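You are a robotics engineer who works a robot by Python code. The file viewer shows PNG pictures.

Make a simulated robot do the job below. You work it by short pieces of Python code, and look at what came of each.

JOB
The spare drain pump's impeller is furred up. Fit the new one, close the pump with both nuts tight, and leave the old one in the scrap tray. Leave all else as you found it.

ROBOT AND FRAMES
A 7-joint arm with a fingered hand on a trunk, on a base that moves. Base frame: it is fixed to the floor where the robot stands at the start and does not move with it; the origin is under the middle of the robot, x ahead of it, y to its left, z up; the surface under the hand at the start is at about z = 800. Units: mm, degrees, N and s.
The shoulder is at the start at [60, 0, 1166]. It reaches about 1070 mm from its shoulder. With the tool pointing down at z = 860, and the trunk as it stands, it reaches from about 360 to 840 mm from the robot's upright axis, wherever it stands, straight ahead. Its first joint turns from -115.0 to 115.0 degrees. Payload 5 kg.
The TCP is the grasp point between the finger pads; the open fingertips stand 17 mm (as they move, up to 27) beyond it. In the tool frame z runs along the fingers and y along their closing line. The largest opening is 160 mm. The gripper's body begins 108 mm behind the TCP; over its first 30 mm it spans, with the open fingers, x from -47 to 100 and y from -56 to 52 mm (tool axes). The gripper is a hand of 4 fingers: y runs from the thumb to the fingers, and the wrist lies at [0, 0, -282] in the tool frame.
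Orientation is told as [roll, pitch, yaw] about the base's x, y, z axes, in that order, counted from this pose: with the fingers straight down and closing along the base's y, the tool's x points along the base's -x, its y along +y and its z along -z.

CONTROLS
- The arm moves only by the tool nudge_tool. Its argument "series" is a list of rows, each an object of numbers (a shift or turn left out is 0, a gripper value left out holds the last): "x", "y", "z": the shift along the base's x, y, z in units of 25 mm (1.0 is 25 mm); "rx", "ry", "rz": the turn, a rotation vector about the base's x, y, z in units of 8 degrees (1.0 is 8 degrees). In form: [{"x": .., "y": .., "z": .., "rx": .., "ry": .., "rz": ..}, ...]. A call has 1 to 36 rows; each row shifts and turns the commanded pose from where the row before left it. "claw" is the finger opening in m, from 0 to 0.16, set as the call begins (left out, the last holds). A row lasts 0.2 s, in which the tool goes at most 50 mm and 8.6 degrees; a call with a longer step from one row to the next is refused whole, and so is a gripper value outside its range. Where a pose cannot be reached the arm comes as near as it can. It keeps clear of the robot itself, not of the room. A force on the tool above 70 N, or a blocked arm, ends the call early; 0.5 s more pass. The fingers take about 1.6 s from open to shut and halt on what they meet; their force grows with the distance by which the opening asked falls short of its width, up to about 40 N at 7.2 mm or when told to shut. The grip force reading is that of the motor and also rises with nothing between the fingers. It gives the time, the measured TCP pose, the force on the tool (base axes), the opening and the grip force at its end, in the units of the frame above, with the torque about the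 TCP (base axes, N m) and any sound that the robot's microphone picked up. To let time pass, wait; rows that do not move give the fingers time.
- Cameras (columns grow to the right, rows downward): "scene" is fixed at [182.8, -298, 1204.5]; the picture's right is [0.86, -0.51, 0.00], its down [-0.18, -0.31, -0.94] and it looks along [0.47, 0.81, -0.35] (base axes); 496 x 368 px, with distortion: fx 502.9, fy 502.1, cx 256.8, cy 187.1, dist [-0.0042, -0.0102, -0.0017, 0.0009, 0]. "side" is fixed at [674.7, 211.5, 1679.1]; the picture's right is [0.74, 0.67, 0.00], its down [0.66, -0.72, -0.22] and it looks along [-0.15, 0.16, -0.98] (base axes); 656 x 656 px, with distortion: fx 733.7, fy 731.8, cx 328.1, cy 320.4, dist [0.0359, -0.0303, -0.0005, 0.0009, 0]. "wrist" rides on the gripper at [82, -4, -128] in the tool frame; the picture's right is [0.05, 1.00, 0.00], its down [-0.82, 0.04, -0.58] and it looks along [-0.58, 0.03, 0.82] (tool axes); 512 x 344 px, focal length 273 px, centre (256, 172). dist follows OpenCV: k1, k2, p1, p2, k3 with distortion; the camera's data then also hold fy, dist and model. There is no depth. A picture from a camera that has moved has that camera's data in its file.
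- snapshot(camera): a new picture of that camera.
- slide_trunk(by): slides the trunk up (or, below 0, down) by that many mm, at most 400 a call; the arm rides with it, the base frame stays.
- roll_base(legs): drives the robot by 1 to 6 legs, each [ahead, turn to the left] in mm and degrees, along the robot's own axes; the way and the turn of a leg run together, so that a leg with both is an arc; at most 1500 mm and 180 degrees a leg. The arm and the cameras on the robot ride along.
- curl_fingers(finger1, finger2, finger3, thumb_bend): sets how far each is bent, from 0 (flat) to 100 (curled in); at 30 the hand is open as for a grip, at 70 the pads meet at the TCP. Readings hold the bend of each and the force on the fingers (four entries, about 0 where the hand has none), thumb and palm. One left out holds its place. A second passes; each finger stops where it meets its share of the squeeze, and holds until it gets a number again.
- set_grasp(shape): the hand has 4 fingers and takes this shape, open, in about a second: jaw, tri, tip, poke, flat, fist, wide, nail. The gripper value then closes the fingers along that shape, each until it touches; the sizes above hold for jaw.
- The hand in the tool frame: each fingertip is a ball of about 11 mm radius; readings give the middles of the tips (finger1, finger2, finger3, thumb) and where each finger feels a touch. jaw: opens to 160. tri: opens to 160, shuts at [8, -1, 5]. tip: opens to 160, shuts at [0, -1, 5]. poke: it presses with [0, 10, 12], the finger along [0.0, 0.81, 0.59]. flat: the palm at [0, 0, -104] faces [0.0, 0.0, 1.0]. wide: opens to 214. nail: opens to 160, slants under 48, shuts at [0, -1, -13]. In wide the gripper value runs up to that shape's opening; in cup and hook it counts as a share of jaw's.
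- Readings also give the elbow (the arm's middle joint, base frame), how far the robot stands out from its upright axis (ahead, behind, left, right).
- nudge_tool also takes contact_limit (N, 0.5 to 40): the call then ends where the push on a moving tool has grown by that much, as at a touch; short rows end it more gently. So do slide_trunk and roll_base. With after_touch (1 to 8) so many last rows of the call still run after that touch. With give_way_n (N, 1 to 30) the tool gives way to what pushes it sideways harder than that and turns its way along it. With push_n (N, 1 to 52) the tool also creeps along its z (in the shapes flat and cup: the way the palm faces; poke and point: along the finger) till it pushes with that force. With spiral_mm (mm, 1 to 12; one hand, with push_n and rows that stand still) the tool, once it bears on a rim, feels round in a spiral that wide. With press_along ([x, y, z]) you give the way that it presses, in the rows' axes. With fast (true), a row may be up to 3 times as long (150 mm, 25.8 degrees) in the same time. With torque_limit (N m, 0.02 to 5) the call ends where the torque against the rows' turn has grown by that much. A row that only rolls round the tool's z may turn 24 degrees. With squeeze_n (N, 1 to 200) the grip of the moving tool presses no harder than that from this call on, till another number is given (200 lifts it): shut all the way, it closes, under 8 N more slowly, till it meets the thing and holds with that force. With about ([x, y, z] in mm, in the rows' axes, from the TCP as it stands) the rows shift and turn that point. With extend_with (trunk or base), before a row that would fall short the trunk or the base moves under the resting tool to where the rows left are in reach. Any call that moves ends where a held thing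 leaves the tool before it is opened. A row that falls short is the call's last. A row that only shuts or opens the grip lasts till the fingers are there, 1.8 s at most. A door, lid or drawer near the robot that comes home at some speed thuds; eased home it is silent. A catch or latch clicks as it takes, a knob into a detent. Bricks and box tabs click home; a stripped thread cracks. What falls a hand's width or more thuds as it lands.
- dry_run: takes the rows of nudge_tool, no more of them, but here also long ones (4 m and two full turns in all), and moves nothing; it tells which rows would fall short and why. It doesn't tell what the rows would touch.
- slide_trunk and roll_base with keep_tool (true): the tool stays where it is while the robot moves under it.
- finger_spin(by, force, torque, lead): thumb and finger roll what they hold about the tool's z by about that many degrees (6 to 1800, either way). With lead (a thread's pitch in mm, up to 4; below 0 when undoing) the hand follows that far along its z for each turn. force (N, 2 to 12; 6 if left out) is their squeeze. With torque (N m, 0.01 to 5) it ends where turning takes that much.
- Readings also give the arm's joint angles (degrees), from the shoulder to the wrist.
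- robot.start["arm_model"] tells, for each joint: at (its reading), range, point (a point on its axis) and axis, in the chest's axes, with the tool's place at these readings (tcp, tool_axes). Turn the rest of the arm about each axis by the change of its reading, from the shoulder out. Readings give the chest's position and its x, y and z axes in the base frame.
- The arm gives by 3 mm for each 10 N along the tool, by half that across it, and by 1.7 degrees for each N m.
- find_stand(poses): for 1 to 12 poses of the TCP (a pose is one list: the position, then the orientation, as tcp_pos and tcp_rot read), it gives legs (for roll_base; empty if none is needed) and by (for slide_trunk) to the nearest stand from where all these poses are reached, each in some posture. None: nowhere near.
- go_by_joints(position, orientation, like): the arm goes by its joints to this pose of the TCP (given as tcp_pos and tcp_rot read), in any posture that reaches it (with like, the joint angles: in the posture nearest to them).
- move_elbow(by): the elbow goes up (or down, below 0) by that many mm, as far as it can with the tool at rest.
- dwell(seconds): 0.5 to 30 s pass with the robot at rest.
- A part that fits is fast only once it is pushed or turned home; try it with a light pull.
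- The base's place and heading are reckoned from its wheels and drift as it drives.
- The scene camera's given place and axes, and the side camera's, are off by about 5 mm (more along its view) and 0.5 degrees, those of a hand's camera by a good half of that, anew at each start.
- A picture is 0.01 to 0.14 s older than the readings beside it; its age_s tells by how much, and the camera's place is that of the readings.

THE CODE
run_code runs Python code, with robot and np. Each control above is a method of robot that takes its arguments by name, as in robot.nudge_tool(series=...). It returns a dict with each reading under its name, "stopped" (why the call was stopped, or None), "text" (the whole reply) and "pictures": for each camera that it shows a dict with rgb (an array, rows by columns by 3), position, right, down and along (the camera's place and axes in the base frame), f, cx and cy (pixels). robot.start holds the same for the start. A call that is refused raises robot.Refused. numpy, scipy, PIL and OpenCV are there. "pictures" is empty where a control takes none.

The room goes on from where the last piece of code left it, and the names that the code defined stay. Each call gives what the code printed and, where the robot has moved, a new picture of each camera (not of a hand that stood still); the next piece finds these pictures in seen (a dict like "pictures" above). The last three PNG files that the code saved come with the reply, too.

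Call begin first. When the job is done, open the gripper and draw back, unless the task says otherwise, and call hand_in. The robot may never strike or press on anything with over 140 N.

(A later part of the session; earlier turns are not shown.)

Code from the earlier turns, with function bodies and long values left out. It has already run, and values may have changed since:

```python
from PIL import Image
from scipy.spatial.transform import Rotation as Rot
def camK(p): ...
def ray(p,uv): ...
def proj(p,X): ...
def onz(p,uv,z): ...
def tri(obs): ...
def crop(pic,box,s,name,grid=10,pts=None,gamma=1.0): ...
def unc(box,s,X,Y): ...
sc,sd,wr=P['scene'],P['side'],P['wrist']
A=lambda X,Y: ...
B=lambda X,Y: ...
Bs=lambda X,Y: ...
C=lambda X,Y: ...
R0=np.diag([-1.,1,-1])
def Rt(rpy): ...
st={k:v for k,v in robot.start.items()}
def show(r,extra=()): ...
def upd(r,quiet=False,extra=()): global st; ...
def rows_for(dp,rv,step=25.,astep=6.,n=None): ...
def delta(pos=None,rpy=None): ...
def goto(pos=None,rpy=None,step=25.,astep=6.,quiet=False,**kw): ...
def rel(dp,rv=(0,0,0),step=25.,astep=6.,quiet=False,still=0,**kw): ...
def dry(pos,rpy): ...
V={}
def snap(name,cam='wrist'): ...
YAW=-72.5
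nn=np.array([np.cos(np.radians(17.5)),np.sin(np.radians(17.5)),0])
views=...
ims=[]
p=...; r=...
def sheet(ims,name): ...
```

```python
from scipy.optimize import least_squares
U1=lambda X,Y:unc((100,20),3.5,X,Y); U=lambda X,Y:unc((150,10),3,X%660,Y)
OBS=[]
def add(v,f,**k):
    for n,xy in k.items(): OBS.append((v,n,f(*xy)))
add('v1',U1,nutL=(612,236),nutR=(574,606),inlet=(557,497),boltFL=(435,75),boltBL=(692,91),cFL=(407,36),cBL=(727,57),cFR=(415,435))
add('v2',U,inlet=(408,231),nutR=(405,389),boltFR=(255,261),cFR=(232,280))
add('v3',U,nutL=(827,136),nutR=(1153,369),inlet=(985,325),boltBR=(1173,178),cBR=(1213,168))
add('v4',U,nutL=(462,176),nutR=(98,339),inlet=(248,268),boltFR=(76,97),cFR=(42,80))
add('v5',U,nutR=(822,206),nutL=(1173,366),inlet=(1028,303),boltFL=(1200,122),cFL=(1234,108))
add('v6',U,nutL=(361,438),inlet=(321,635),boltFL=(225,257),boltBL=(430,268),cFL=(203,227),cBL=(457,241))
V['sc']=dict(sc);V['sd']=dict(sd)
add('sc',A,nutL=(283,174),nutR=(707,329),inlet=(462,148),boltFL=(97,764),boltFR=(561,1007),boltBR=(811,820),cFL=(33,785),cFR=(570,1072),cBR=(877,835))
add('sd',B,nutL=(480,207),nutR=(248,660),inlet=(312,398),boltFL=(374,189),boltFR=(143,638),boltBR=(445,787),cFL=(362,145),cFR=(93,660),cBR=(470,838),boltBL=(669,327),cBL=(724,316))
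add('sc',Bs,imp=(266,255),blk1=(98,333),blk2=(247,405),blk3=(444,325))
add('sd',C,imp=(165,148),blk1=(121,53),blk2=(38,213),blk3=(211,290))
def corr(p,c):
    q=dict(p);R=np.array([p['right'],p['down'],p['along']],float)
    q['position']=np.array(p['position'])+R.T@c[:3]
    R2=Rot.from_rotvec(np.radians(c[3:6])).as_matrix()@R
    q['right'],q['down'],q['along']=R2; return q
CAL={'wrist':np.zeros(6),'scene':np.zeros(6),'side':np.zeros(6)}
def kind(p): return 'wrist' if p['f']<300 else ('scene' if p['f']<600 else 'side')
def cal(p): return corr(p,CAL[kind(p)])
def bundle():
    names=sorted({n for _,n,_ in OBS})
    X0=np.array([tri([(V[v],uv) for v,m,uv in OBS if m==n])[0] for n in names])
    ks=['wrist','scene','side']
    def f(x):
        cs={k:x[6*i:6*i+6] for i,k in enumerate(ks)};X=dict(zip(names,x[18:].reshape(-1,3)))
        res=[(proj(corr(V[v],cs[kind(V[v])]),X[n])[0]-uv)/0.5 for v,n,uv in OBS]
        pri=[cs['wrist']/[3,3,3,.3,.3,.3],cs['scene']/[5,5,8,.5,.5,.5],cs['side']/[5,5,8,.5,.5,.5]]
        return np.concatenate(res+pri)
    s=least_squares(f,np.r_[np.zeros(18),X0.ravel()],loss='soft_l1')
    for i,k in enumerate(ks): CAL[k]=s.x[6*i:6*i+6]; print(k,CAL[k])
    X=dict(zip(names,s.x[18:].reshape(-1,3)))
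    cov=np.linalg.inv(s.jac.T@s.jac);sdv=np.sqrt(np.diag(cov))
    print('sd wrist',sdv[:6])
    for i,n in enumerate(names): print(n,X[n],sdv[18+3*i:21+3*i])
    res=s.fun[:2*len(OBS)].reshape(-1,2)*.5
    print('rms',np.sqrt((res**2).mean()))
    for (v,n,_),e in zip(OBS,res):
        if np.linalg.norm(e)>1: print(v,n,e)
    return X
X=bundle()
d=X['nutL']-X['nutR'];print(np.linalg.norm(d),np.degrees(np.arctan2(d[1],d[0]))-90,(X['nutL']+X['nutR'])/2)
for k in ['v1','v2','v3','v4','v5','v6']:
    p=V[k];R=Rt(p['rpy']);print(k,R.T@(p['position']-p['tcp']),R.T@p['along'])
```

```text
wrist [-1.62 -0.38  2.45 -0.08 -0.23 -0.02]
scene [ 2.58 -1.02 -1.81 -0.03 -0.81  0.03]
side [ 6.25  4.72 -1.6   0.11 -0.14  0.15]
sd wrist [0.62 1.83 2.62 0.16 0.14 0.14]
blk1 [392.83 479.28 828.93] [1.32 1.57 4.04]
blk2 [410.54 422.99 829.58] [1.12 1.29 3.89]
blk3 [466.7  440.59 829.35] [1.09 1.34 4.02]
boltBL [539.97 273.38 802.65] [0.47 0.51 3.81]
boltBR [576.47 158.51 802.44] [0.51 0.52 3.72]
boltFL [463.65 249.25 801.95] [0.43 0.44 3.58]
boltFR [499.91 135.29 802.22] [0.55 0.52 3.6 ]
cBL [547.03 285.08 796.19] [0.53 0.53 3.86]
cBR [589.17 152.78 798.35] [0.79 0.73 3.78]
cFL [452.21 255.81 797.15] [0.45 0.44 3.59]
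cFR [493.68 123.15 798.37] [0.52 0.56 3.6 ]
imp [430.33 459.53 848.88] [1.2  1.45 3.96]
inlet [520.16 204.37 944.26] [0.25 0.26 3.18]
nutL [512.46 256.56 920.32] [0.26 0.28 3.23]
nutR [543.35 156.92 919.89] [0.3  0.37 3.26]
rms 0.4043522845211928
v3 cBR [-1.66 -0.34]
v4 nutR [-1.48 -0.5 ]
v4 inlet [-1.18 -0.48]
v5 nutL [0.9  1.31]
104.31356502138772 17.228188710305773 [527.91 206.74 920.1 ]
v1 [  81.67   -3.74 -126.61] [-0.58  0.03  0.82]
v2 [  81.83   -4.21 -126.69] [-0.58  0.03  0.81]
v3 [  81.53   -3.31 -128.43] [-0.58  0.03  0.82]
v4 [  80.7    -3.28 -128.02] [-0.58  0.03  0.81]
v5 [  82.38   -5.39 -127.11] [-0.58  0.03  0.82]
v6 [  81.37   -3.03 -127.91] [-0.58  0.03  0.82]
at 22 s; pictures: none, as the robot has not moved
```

```python
YAW=-72.7
def settle(pos,rpy,tol=0.7,**kw):
    r=goto(pos,rpy,quiet=True,**kw)
    if r['stopped']: show(r); return r
    r=rel([0,0,0],quiet=True)
    for i in range(2):
        dp,rv=delta(pos,rpy)
        if np.linalg.norm(dp)<tol and np.linalg.norm(rv)<0.6: break
        r=rel(dp,rv,quiet=True,still=1)
    show(r);return r
def tips():
    R=Rt(st['tcp_rot']);return np.array(st['tcp_pos'])+np.array(st['fingertips'])@R.T
def circ(c,rad,n=24,ax=None):
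    a=np.linspace(0,2*np.pi,n,endpoint=False);return np.array(c)+rad*np.c_[np.cos(a),np.sin(a),0*a]
def ball(p,c,rad,n=24):
    v=np.array(c)-p['position'];v/=np.linalg.norm(v);a=np.cross(v,[0.3,0.1,1]);a/=np.linalg.norm(a);b=np.cross(v,a)
    t=np.linspace(0,2*np.pi,n,endpoint=False)[:,None];return np.array(c)+rad*(np.cos(t)*a+np.sin(t)*b)
r=settle([512.5,256.6,960],[0,0,YAW],claw=0.05)
print(st['fingertips'])
p=cal(snap('w1'));s=cal(snap('s1','scene'))
T=tips()
pts=lambda p:proj(p,np.vstack([ball(p,T[1],11),ball(p,T[3],11),circ(X['nutL'],14),circ(X['nutR'],14),circ(X['inlet'],15)]))
crop(p,(170,60,350,260),5,'a.png',pts=pts(p));crop(s,(200,140,345,290),6,'b.png',pts=pts(s))
```

```text
clock:25.0 | stopped:None | tcp_pos:[511.2, 257.2, 960.0] | tcp_rot:[0.3, 0.0, -72.8] | contact_force:[0.2, -0.2, 0.5] | wrist_torque:[0.0, -0.01, 0.02] | grip_width:48.8 | gripper_force:0.0
[[29.8, 124.9, -14.0], [0.3, 35.8, 6.2], [-29.7, 124.5, -13.8], [0.3, -38.3, 4.6]]
at 25 s; pictures: scene, wrist, side, a.png, b.png
```

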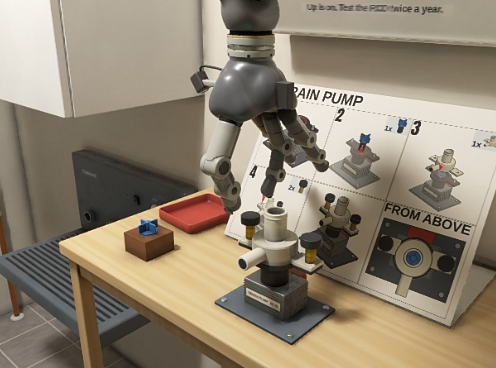

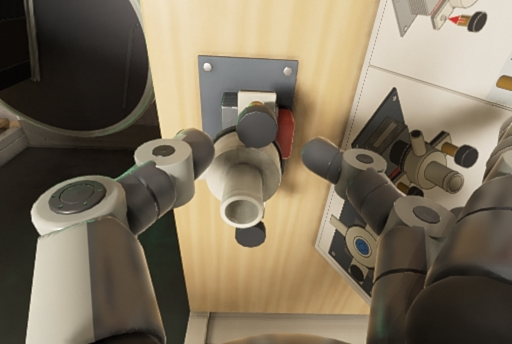

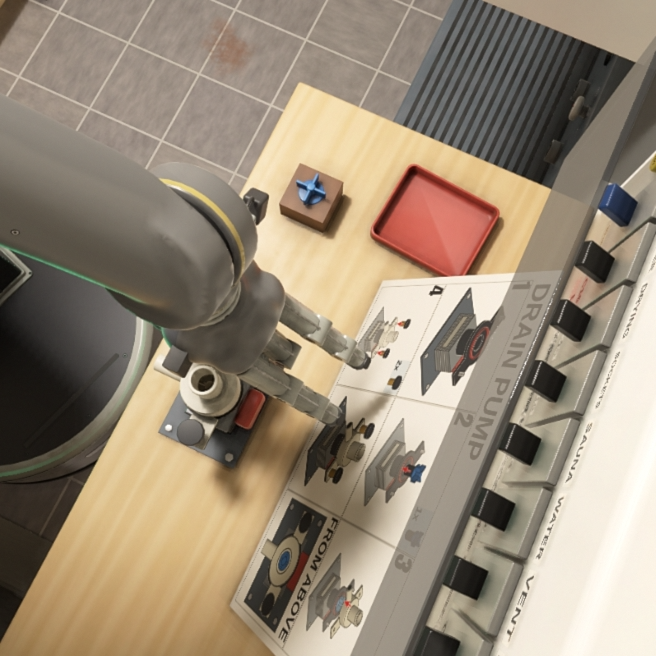

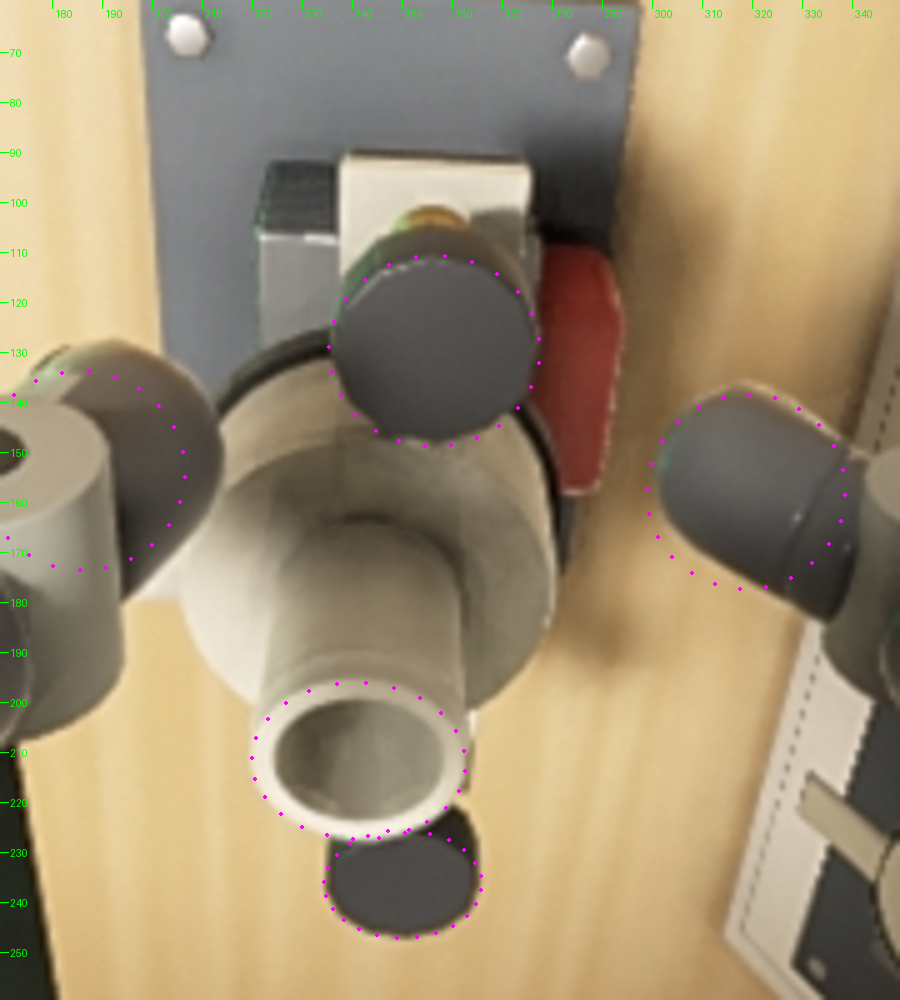

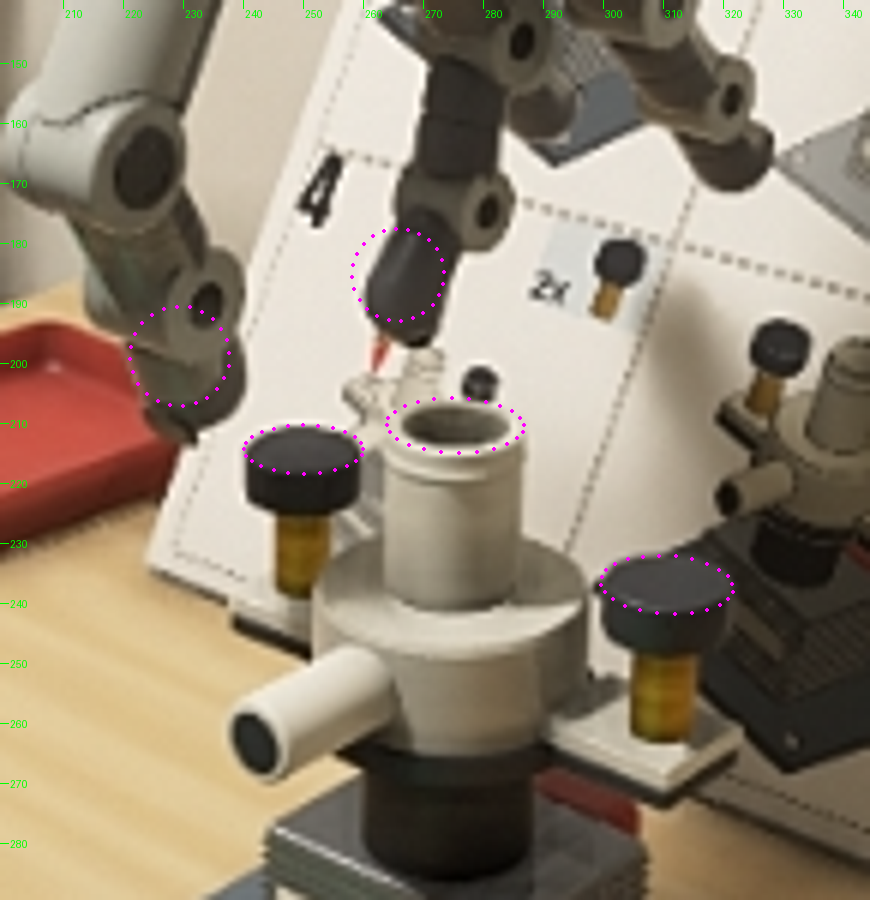

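```python
r=rel([0,0,0],still=5,claw=0.004,extra=None) if False else upd(robot.nudge_tool(series=[{}]*5,claw=0.004))
print(r['fingertips'])
r=rel([0.8,0,-10])
r=rel([0,0,-18],step=1.0,contact_limit=1.5); print(r['text'])
r=upd(robot.dwell(seconds=0.6))
s=cal(snap('s2','scene'));p=cal(snap('w2'));T=tips();print(T)
crop(p,(170,60,350,260),5,'a.png',pts=pts(p));crop(s,(200,140,345,290),6,'b.png',pts=pts(s))
r=rel([0,0,12])
```

```text
clock:27.8 | stopped:None | tcp_pos:[511.1, 257.1, 960.0] | tcp_rot:[0.3, 0.0, -72.8] | contact_force:[-0.1, -0.8, 0.5] | wrist_torque:[-0.02, -0.01, -0.01] | grip_width:3.2 | gripper_force:0.1
[[30.4, 125.2, -14.8], [-0.4, 12.8, 6.2], [-29.5, 125.3, -15.5], [0.2, -15.5, 5.3]]
clock:28.5 | stopped:None | tcp_pos:[512.1, 255.9, 951.0] | tcp_rot:[0.2, 0.0, -72.8] | contact_force:[0.5, -0.3, -0.4] | wrist_torque:[-0.01, 0.0, -0.01] | grip_width:3.2 | gripper_force:0.0
clock:30.6 | stopped:stopped in row 8: the force on the tool changed by as much as was asked; the commanded pose now lies on the row's line, as far along as the tool got | tcp_pos:[513.4, 255.7, 943.5] | tcp_rot:[0.3, 0.0, -72.8] | contact_force:[0.6, -0.5, 1.9] | wrist_torque:[-0.02, -0.01, 0.03] | grip_width:2.9 | gripper_force:0.1
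clock: 30.6
tcp_pos: [513.4, 255.7, 943.5]
tcp_rot: [0.3, 0.0, -72.8]
contact_force: [0.6, -0.5, 1.9]
wrist_torque: [-0.02, -0.01, 0.03]
grip_width: 2.9
gripper_force: 0.1
shape: tip
bend: [0.0, 69.0, 0.0, 69.0]
finger forces: [0.1, 1.7, 0.0, 0.0, 0.0, 0.1]
fingertips: [[30.4, 125.2, -14.8], [-0.4, 12.8, 6.2], [-29.5, 125.3, -15.5], [0.2, -15.5, 5.3]]
touch: [-, [-0.6, 9.2, 18.3], -, -]
joint angles: [-27.1, 29.0, 2.9, 107.8, -15.1, 50.0, 0.8]
elbow: [255.8, 102.4, 1483.5]
joints allow a turn about the tool's z of: [270.0, -200.0]
trunk travel left (down, up): [-775.0, 215.0]
robot x, y, heading: [-2.5, 0.4, 0.2]
stands out: [659.0, 302.0, 360.0, 345.0]
chest position: [-0.1, -0.3, 1166.0]
chest axes: [[1.0, 0.0, 0.0], [0.0, 1.0, 0.0], [0.0, 0.0, 1.0]]
stopped in row 8: the force on the tool changed by as much as was asked; the commanded pose now lies on the row's line, as far along as the tool got
clock:31.1 | stopped:None | tcp_pos:[513.3, 255.7, 943.6] | tcp_rot:[0.3, 0.0, -72.8] | contact_force:[-0.7, 1.1, 0.3] | wrist_torque:[0.01, 0.0, -0.01] | grip_width:3.3 | gripper_force:0.0
[[623.84 321.74 959.06]
 [525.68 259.11 937.47]
 [641.64 264.55 959.76]
 [498.46 251.32 938.22]]
clock:31.8 | stopped:None | tcp_pos:[513.2, 255.7, 955.7] | tcp_rot:[0.3, 0.0, -72.8] | contact_force:[-0.3, 0.3, 0.7] | wrist_torque:[-0.01, 0.02, 0.0] | grip_width:2.6 | gripper_force:0.1
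at 32 s; pictures: scene, wrist, side, a.png, b.png
```

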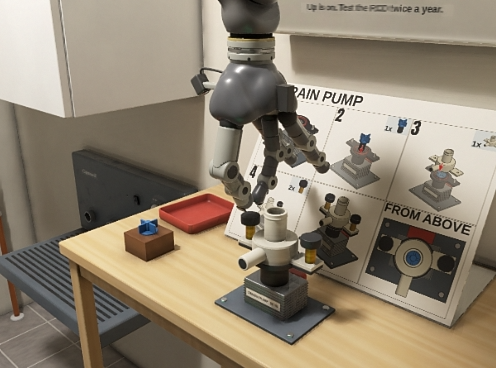

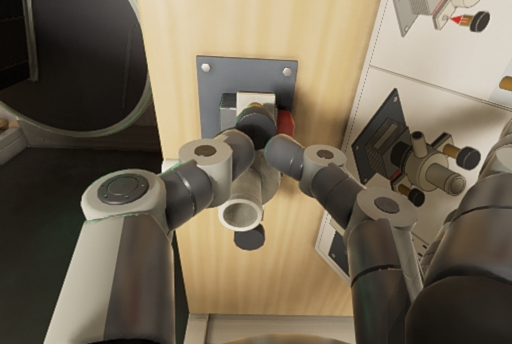

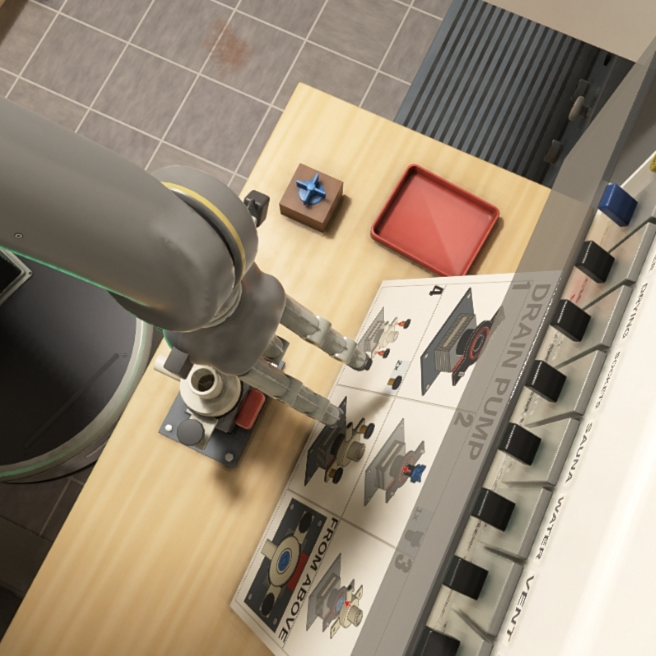

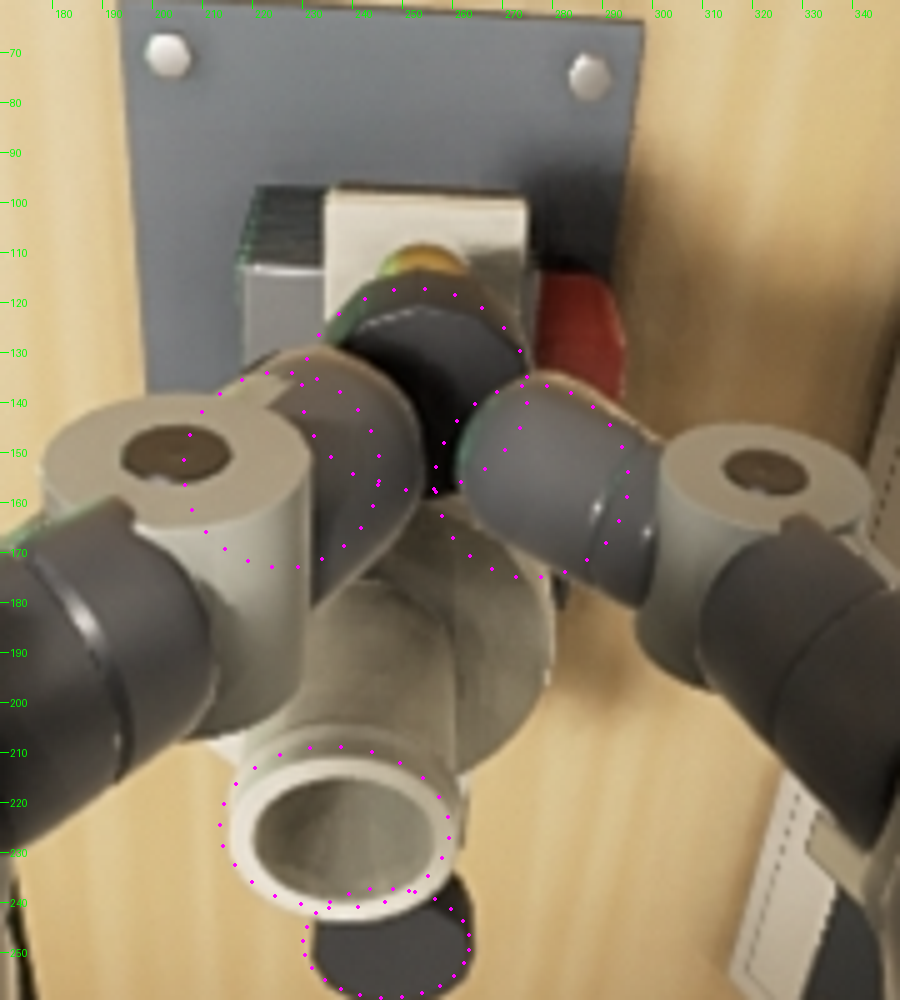

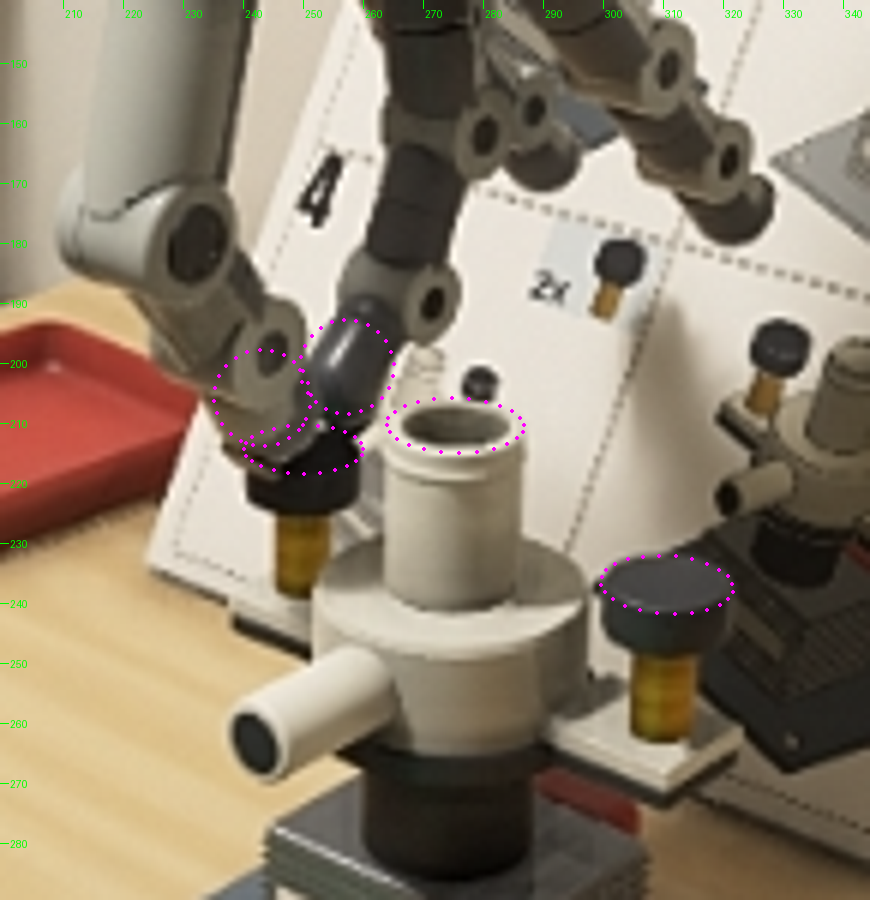

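```python
U5=lambda X,Y:unc((170,60),5,X,Y)
add('w1',U5,nutL=(435,349),nutR=(402,884),inlet=(359,759),boltFL=(188,37),boltBL=(588,57))
add('w2',U5,inlet=(344,838),boltFL=(168,56),boltBL=(590,78))
def bundle():
    names=sorted({n for _,n,_ in OBS}); wv=sorted({v for v,_,_ in OBS if kind(V[v])=='wrist'})
    X0=np.array([tri([(V[v],uv) for v,m,uv in OBS if m==n])[0] for n in names])
    ks=['wrist','scene','side'];nv=len(wv)
    def f(x):
        cs={k:x[6*i:6*i+6] for i,k in enumerate(ks)};E=dict(zip(wv,x[18:18+6*nv].reshape(-1,6)));X=dict(zip(names,x[18+6*nv:].reshape(-1,3)))
        cams={v:corr(V[v],cs[kind(V[v])]+E.get(v,0)) for v in {o[0] for o in OBS}}
        res=[(proj(cams[v],X[n])[0]-uv)/0.4 for v,n,uv in OBS]
        pri=[cs['wrist']/[3,3,3,.3,.3,.3],cs['scene']/[5,5,8,.5,.5,.5],cs['side']/[5,5,8,.5,.5,.5],[(X['nutL'][2]-925.2)/.7,(X['nutR'][2]-X['nutL'][2])/.3]]+[e/[.6,.6,.6,.12,.12,.12] for e in E.values()]
        return np.concatenate(res+pri)
    s=least_squares(f,np.r_[np.zeros(18+6*nv),X0.ravel()],loss='soft_l1')
    for i,k in enumerate(ks): CAL[k]=s.x[6*i:6*i+6]; print(k,CAL[k])
    for v,e in zip(wv,s.x[18:18+6*nv].reshape(-1,6)): print(v,e)
    X=dict(zip(names,s.x[18+6*nv:].reshape(-1,3)))
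    for n in names: print(n,X[n])
    res=s.fun[:2*len(OBS)].reshape(-1,2)*.4;print('rms',np.sqrt((res**2).mean()))
    return X
X=bundle()
# camera in the tool frame
Ls=[(Rt(p['rpy']).T@(p['position']-p['tcp']),np.array([p['right'],p['down'],p['along']])@Rt(p['rpy'])) for k,p in V.items() if kind(p)=='wrist']
Rm=Rot.from_matrix([l[1] for l in Ls]).mean().as_matrix();print(np.mean([l[0] for l in Ls],0),Rm)
r=upd(robot.nudge_tool(series=[{}]*4,claw=0.046))
r=rel([-0.8,0.8,-31.2],step=6,contact_limit=4);r=upd(robot.dwell(seconds=0.5));print(r['fingertips'])
s=cal(snap('s3','scene'));p=cal(snap('w3'));T=tips()
crop(p,(170,60,350,260),5,'a.png',pts=pts(p));crop(s,(200,140,345,290),6,'b.png',pts=pts(s))
```

```text
wrist [-1.46  2.09 -0.17 -0.04 -0.2  -0.05]
scene [ 2.04 -3.7   0.88 -0.18 -0.88  0.01]
side [ 6.42  3.74 -3.71  0.14 -0.13 -0.01]
v1 [-0.01 -0.01 -0.03  0.03 -0.06  0.03]
v2 [ 0.06  0.04  0.04  0.01 -0.07 -0.02]
v3 [ 0.04 -0.46  0.06 -0.05  0.03 -0.  ]
v4 [-0.35 -0.03 -0.35 -0.07  0.11 -0.04]
v5 [ 0.39  0.4  -0.08  0.08 -0.04  0.  ]
v6 [ 0.2  -0.05  0.11 -0.03 -0.06 -0.05]
w1 [ 0.12  0.63  0.21  0.08 -0.    0.05]
w2 [-0.76 -0.32 -0.01 -0.06  0.07  0.01]
blk1 [394.41 478.67 834.77]
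blk2 [411.88 422.59 835.38]
blk3 [467.83 439.96 835.24]
boltBL [540.36 273.27 808.03]
boltBR [576.26 159.08 808.28]
boltFL [464.32 249.6  808.  ]
boltFR [499.87 135.54 808.5 ]
cBL [547.31 284.84 801.32]
cBR [588.83 153.37 804.22]
cFL [453.   256.09 803.28]
cFR [493.68 123.56 804.55]
imp [431.68 458.93 854.6 ]
inlet [520.32 204.66 949.11]
nutL [512.7  256.49 925.07]
nutR [543.25 157.56 925.11]
rms 0.21647587677661864
[  81.67   -3.48 -127.59] [[ 0.05  1.    0.  ]
 [-0.82  0.04 -0.58]
 [-0.58  0.03  0.82]]
clock:33.3 | stopped:None | tcp_pos:[513.2, 255.8, 955.9] | tcp_rot:[0.3, 0.0, -72.8] | contact_force:[-0.1, 0.3, 0.4] | wrist_torque:[-0.01, -0.03, 0.02] | grip_width:45.2 | gripper_force:0.0
clock:35.0 | stopped:None | tcp_pos:[512.8, 258.2, 925.5] | tcp_rot:[0.2, 0.0, -72.8] | contact_force:[1.0, 0.0, -0.3] | wrist_torque:[-0.01, 0.01, -0.01] | grip_width:45.2 | gripper_force:0.1
clock:35.5 | stopped:None | tcp_pos:[512.7, 258.2, 925.8] | tcp_rot:[0.3, 0.0, -72.8] | contact_force:[-0.1, 0.1, -0.3] | wrist_torque:[0.01, 0.0, -0.01] | grip_width:45.2 | gripper_force:0.0
[[30.4, 125.2, -14.8], [-0.3, 32.8, 7.2], [-29.5, 125.3, -15.5], [0.2, -35.7, 3.7]]
at 35 s; pictures: scene, wrist, side, a.png, b.png
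```

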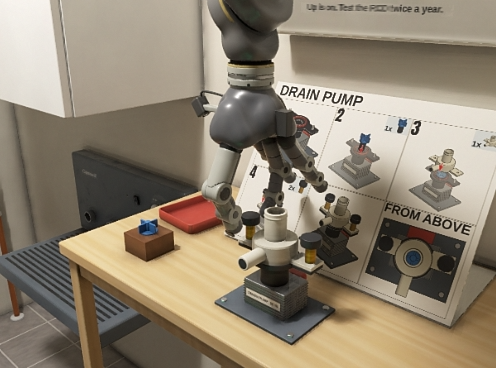

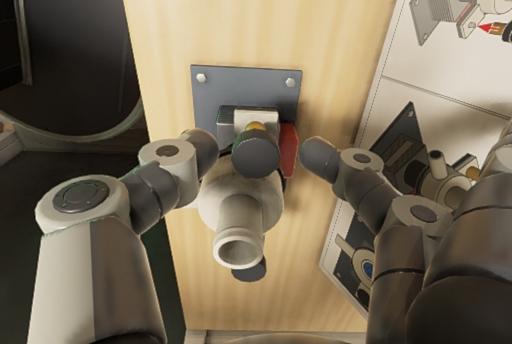

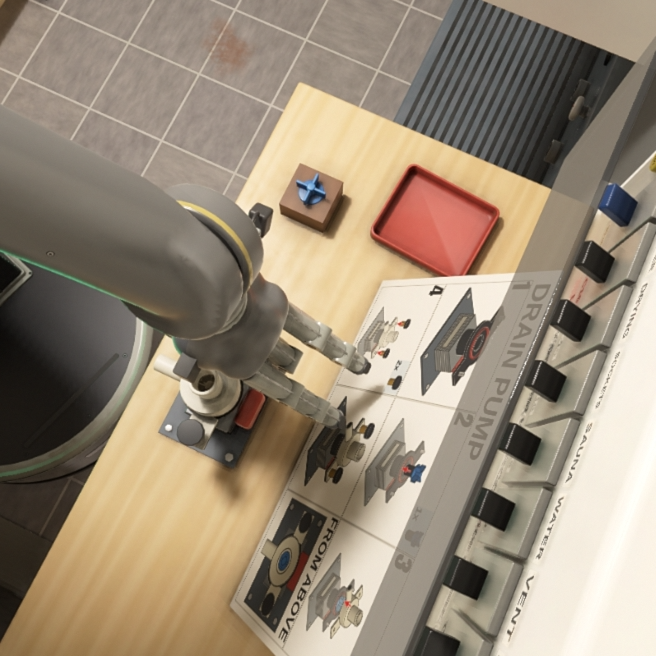

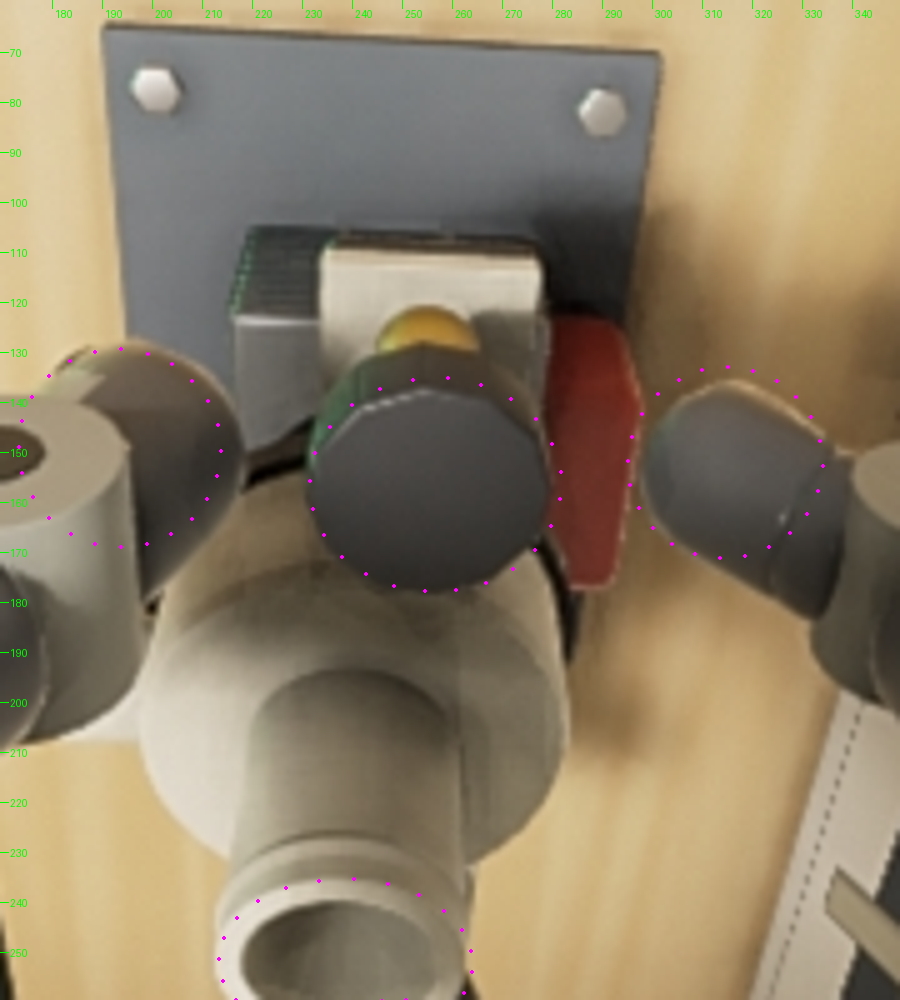

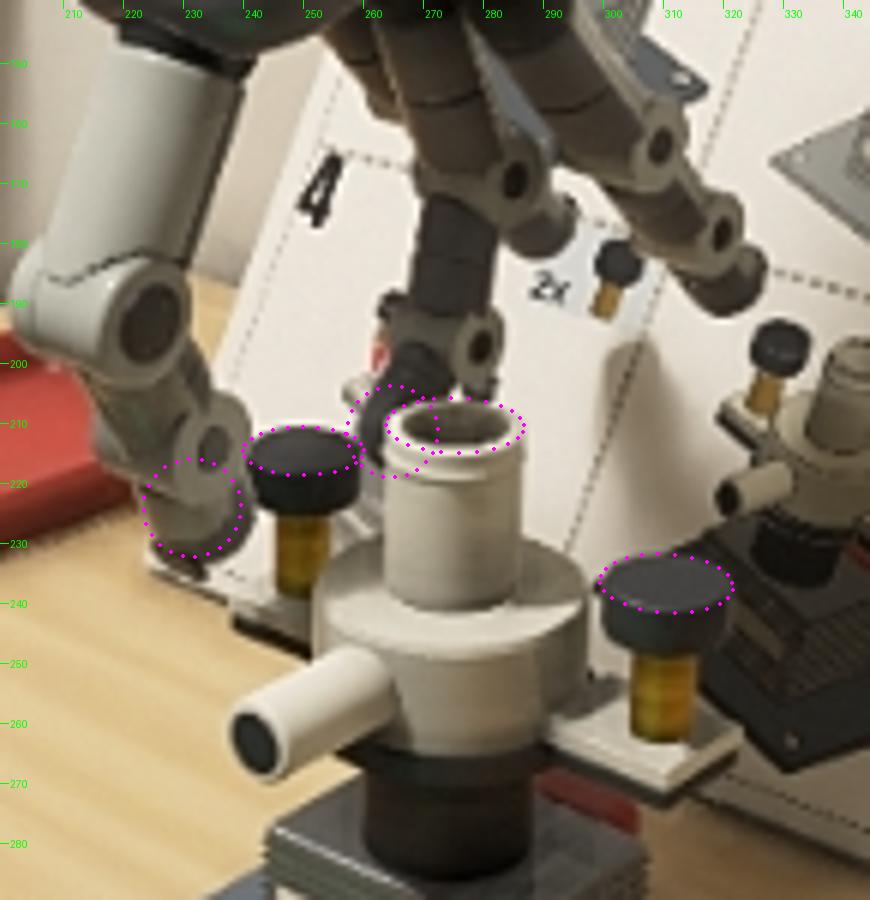

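```python
r=rel(-1.0*nn+[0,0,-0.5],still=2)
p0=snap('w4');s0=snap('s4','scene')
r=robot.finger_spin(by=-180,force=10,lead=-1.5);upd(r);print(r['text'])
p=snap('w5');s=snap('s5','scene')
sheet([crop(q,(190,90,330,210),5,None) for q in (p0,p)],'a.png');sheet([crop(q,(215,190,290,260),8,None) for q in (s0,s)],'b.png')
```

```text
clock:36.1 | stopped:None | tcp_pos:[511.0, 257.0, 925.0] | tcp_rot:[0.3, 0.0, -72.8] | contact_force:[-0.6, 0.9, 0.4] | wrist_torque:[-0.01, 0.03, 0.03] | grip_width:45.2 | gripper_force:0.1
clock:74.7 | stopped:the grip shut on nothing | tcp_pos:[480.6, 248.6, 937.4] | tcp_rot:[-1.3, 0.6, 20.5] | contact_force:[-0.2, -0.9, -0.2] | wrist_torque:[0.03, -0.04, 0.0] | grip_width:0.0 | gripper_force:10.0
clock: 74.7
tcp_pos: [480.6, 248.6, 937.4]
tcp_rot: [-1.3, 0.6, 20.5]
contact_force: [-0.2, -0.9, -0.2]
mean force: [0.09, 0.08, 0.04]
wrist_torque: [0.03, -0.04, 0.0]
grip_width: 0.0
gripper_force: 10.0
shape: tip
bend: [27.0, 71.0, 27.0, 70.0]
finger forces: [0.1, 0.0, 0.0, 0.0, 0.0, 0.0]
fingertips: [[29.6, 94.8, 3.8], [-0.1, 6.6, 5.8], [-29.4, 94.7, 3.2], [0.0, -11.0, 4.0]]
joint angles: [-10.3, 28.8, 25.1, 113.2, -32.4, 49.9, -76.3]
elbow: [272.2, 56.5, 1489.1]
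trunk travel left (down, up): [-775.0, 215.0]
robot x, y, heading: [-2.5, 0.4, 0.2]
stands out: [545.0, 302.0, 364.0, 345.0]
chest position: [-0.1, -0.3, 1166.0]
chest axes: [[1.0, 0.0, 0.0], [0.0, 1.0, -0.0001], [0.0, 0.0001, 1.0]]
fingers rolled: -139.0
strokes: 3
stopped: the grip shut on nothing
at 75 s; pictures: scene, wrist, side, a.png, b.png
```

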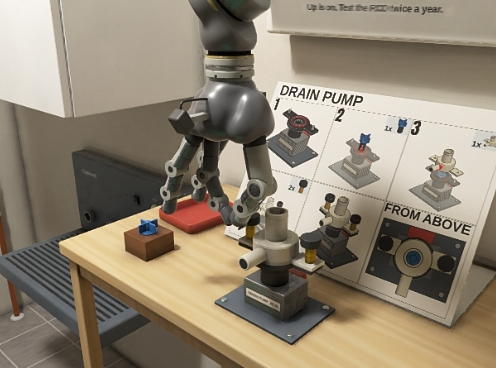

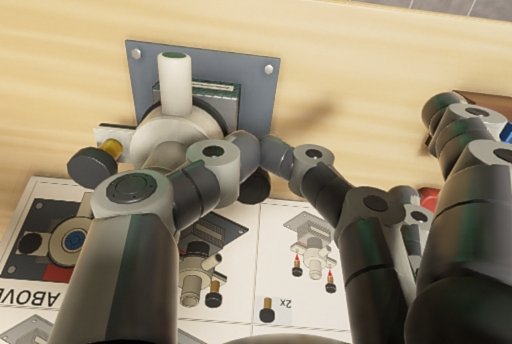

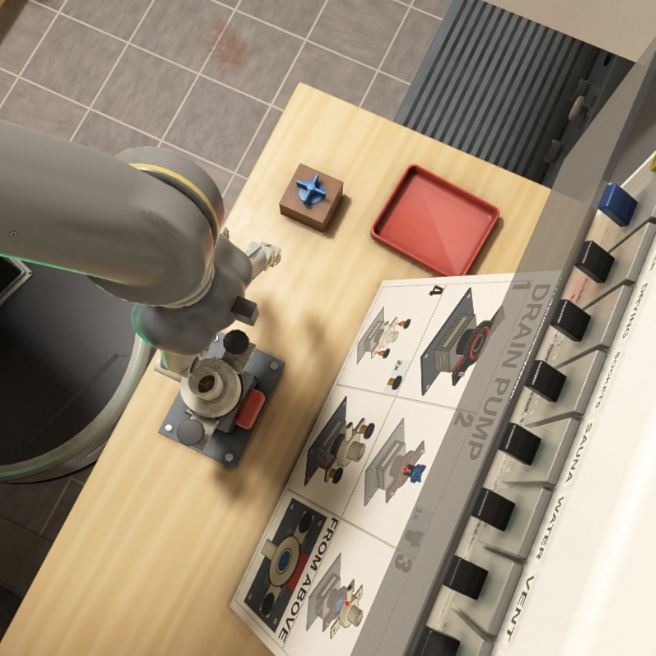

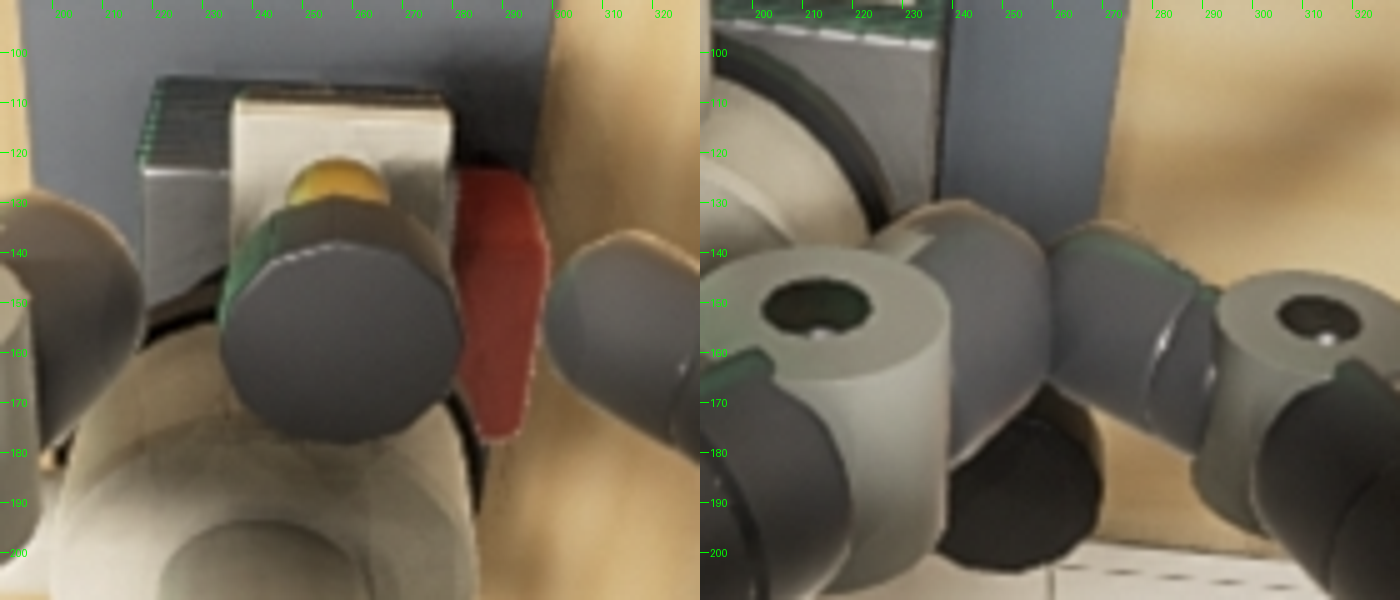

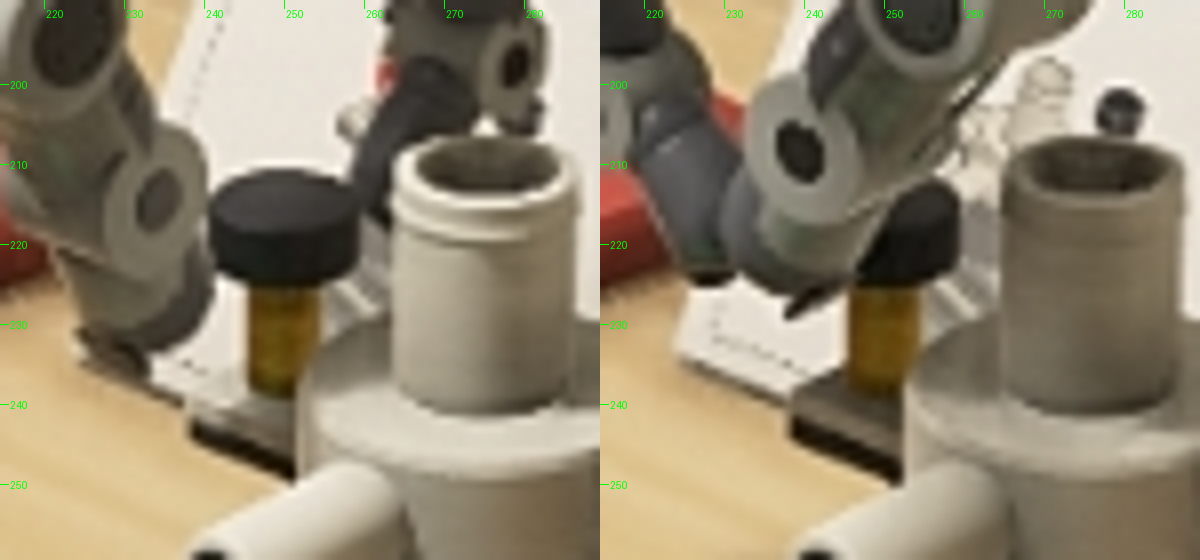

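```python
r=rel([-5,3,45],step=8,contact_limit=5)
r=goto([505,260,990],[0,0,YAW])
r=upd(robot.set_grasp(shape='tip'));
r=settle([512.2,256.3,960],[0,0,YAW],claw=0.046);print(r['fingertips'])
p=snap('w6');s=snap('s6','scene')
sheet([crop(q,(180,50,320,260),5,None) for q in (V['w1'],p)],'a.png');sheet([crop(q,(225,195,330,285),6,None) for q in (V['s1'],s)],'b.png')
```

```text
clock:76.9 | stopped:None | tcp_pos:[475.0, 251.4, 982.2] | tcp_rot:[-1.3, 0.6, 20.5] | contact_force:[0.3, -0.4, 0.5] | wrist_torque:[-0.01, -0.01, -0.02] | grip_width:0.0 | gripper_force:40.0
clock:80.5 | stopped:None | tcp_pos:[506.1, 260.6, 991.8] | tcp_rot:[0.1, -0.3, -73.3] | contact_force:[0.0, 0.0, -0.2] | wrist_torque:[0.01, 0.02, 0.03] | grip_width:0.0 | gripper_force:40.6
clock:81.4 | stopped:None | tcp_pos:[506.1, 260.4, 991.7] | tcp_rot:[0.1, -0.4, -73.0] | contact_force:[-0.1, -0.9, 0.5] | wrist_torque:[-0.02, 0.04, 0.05] | grip_width:159.9 | gripper_force:0.0
clock:84.9 | stopped:None | tcp_pos:[513.3, 259.0, 960.4] | tcp_rot:[0.1, -0.1, -72.7] | contact_force:[0.4, 0.0, -0.6] | wrist_torque:[0.01, 0.04, 0.0] | grip_width:45.2 | gripper_force:0.0
[[30.5, 122.2, -12.1], [0.1, 33.8, 6.2], [-30.2, 124.7, -14.8], [-0.5, -35.9, 4.1]]
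at 85 s; pictures: scene, wrist, side, a.png, b.png
```

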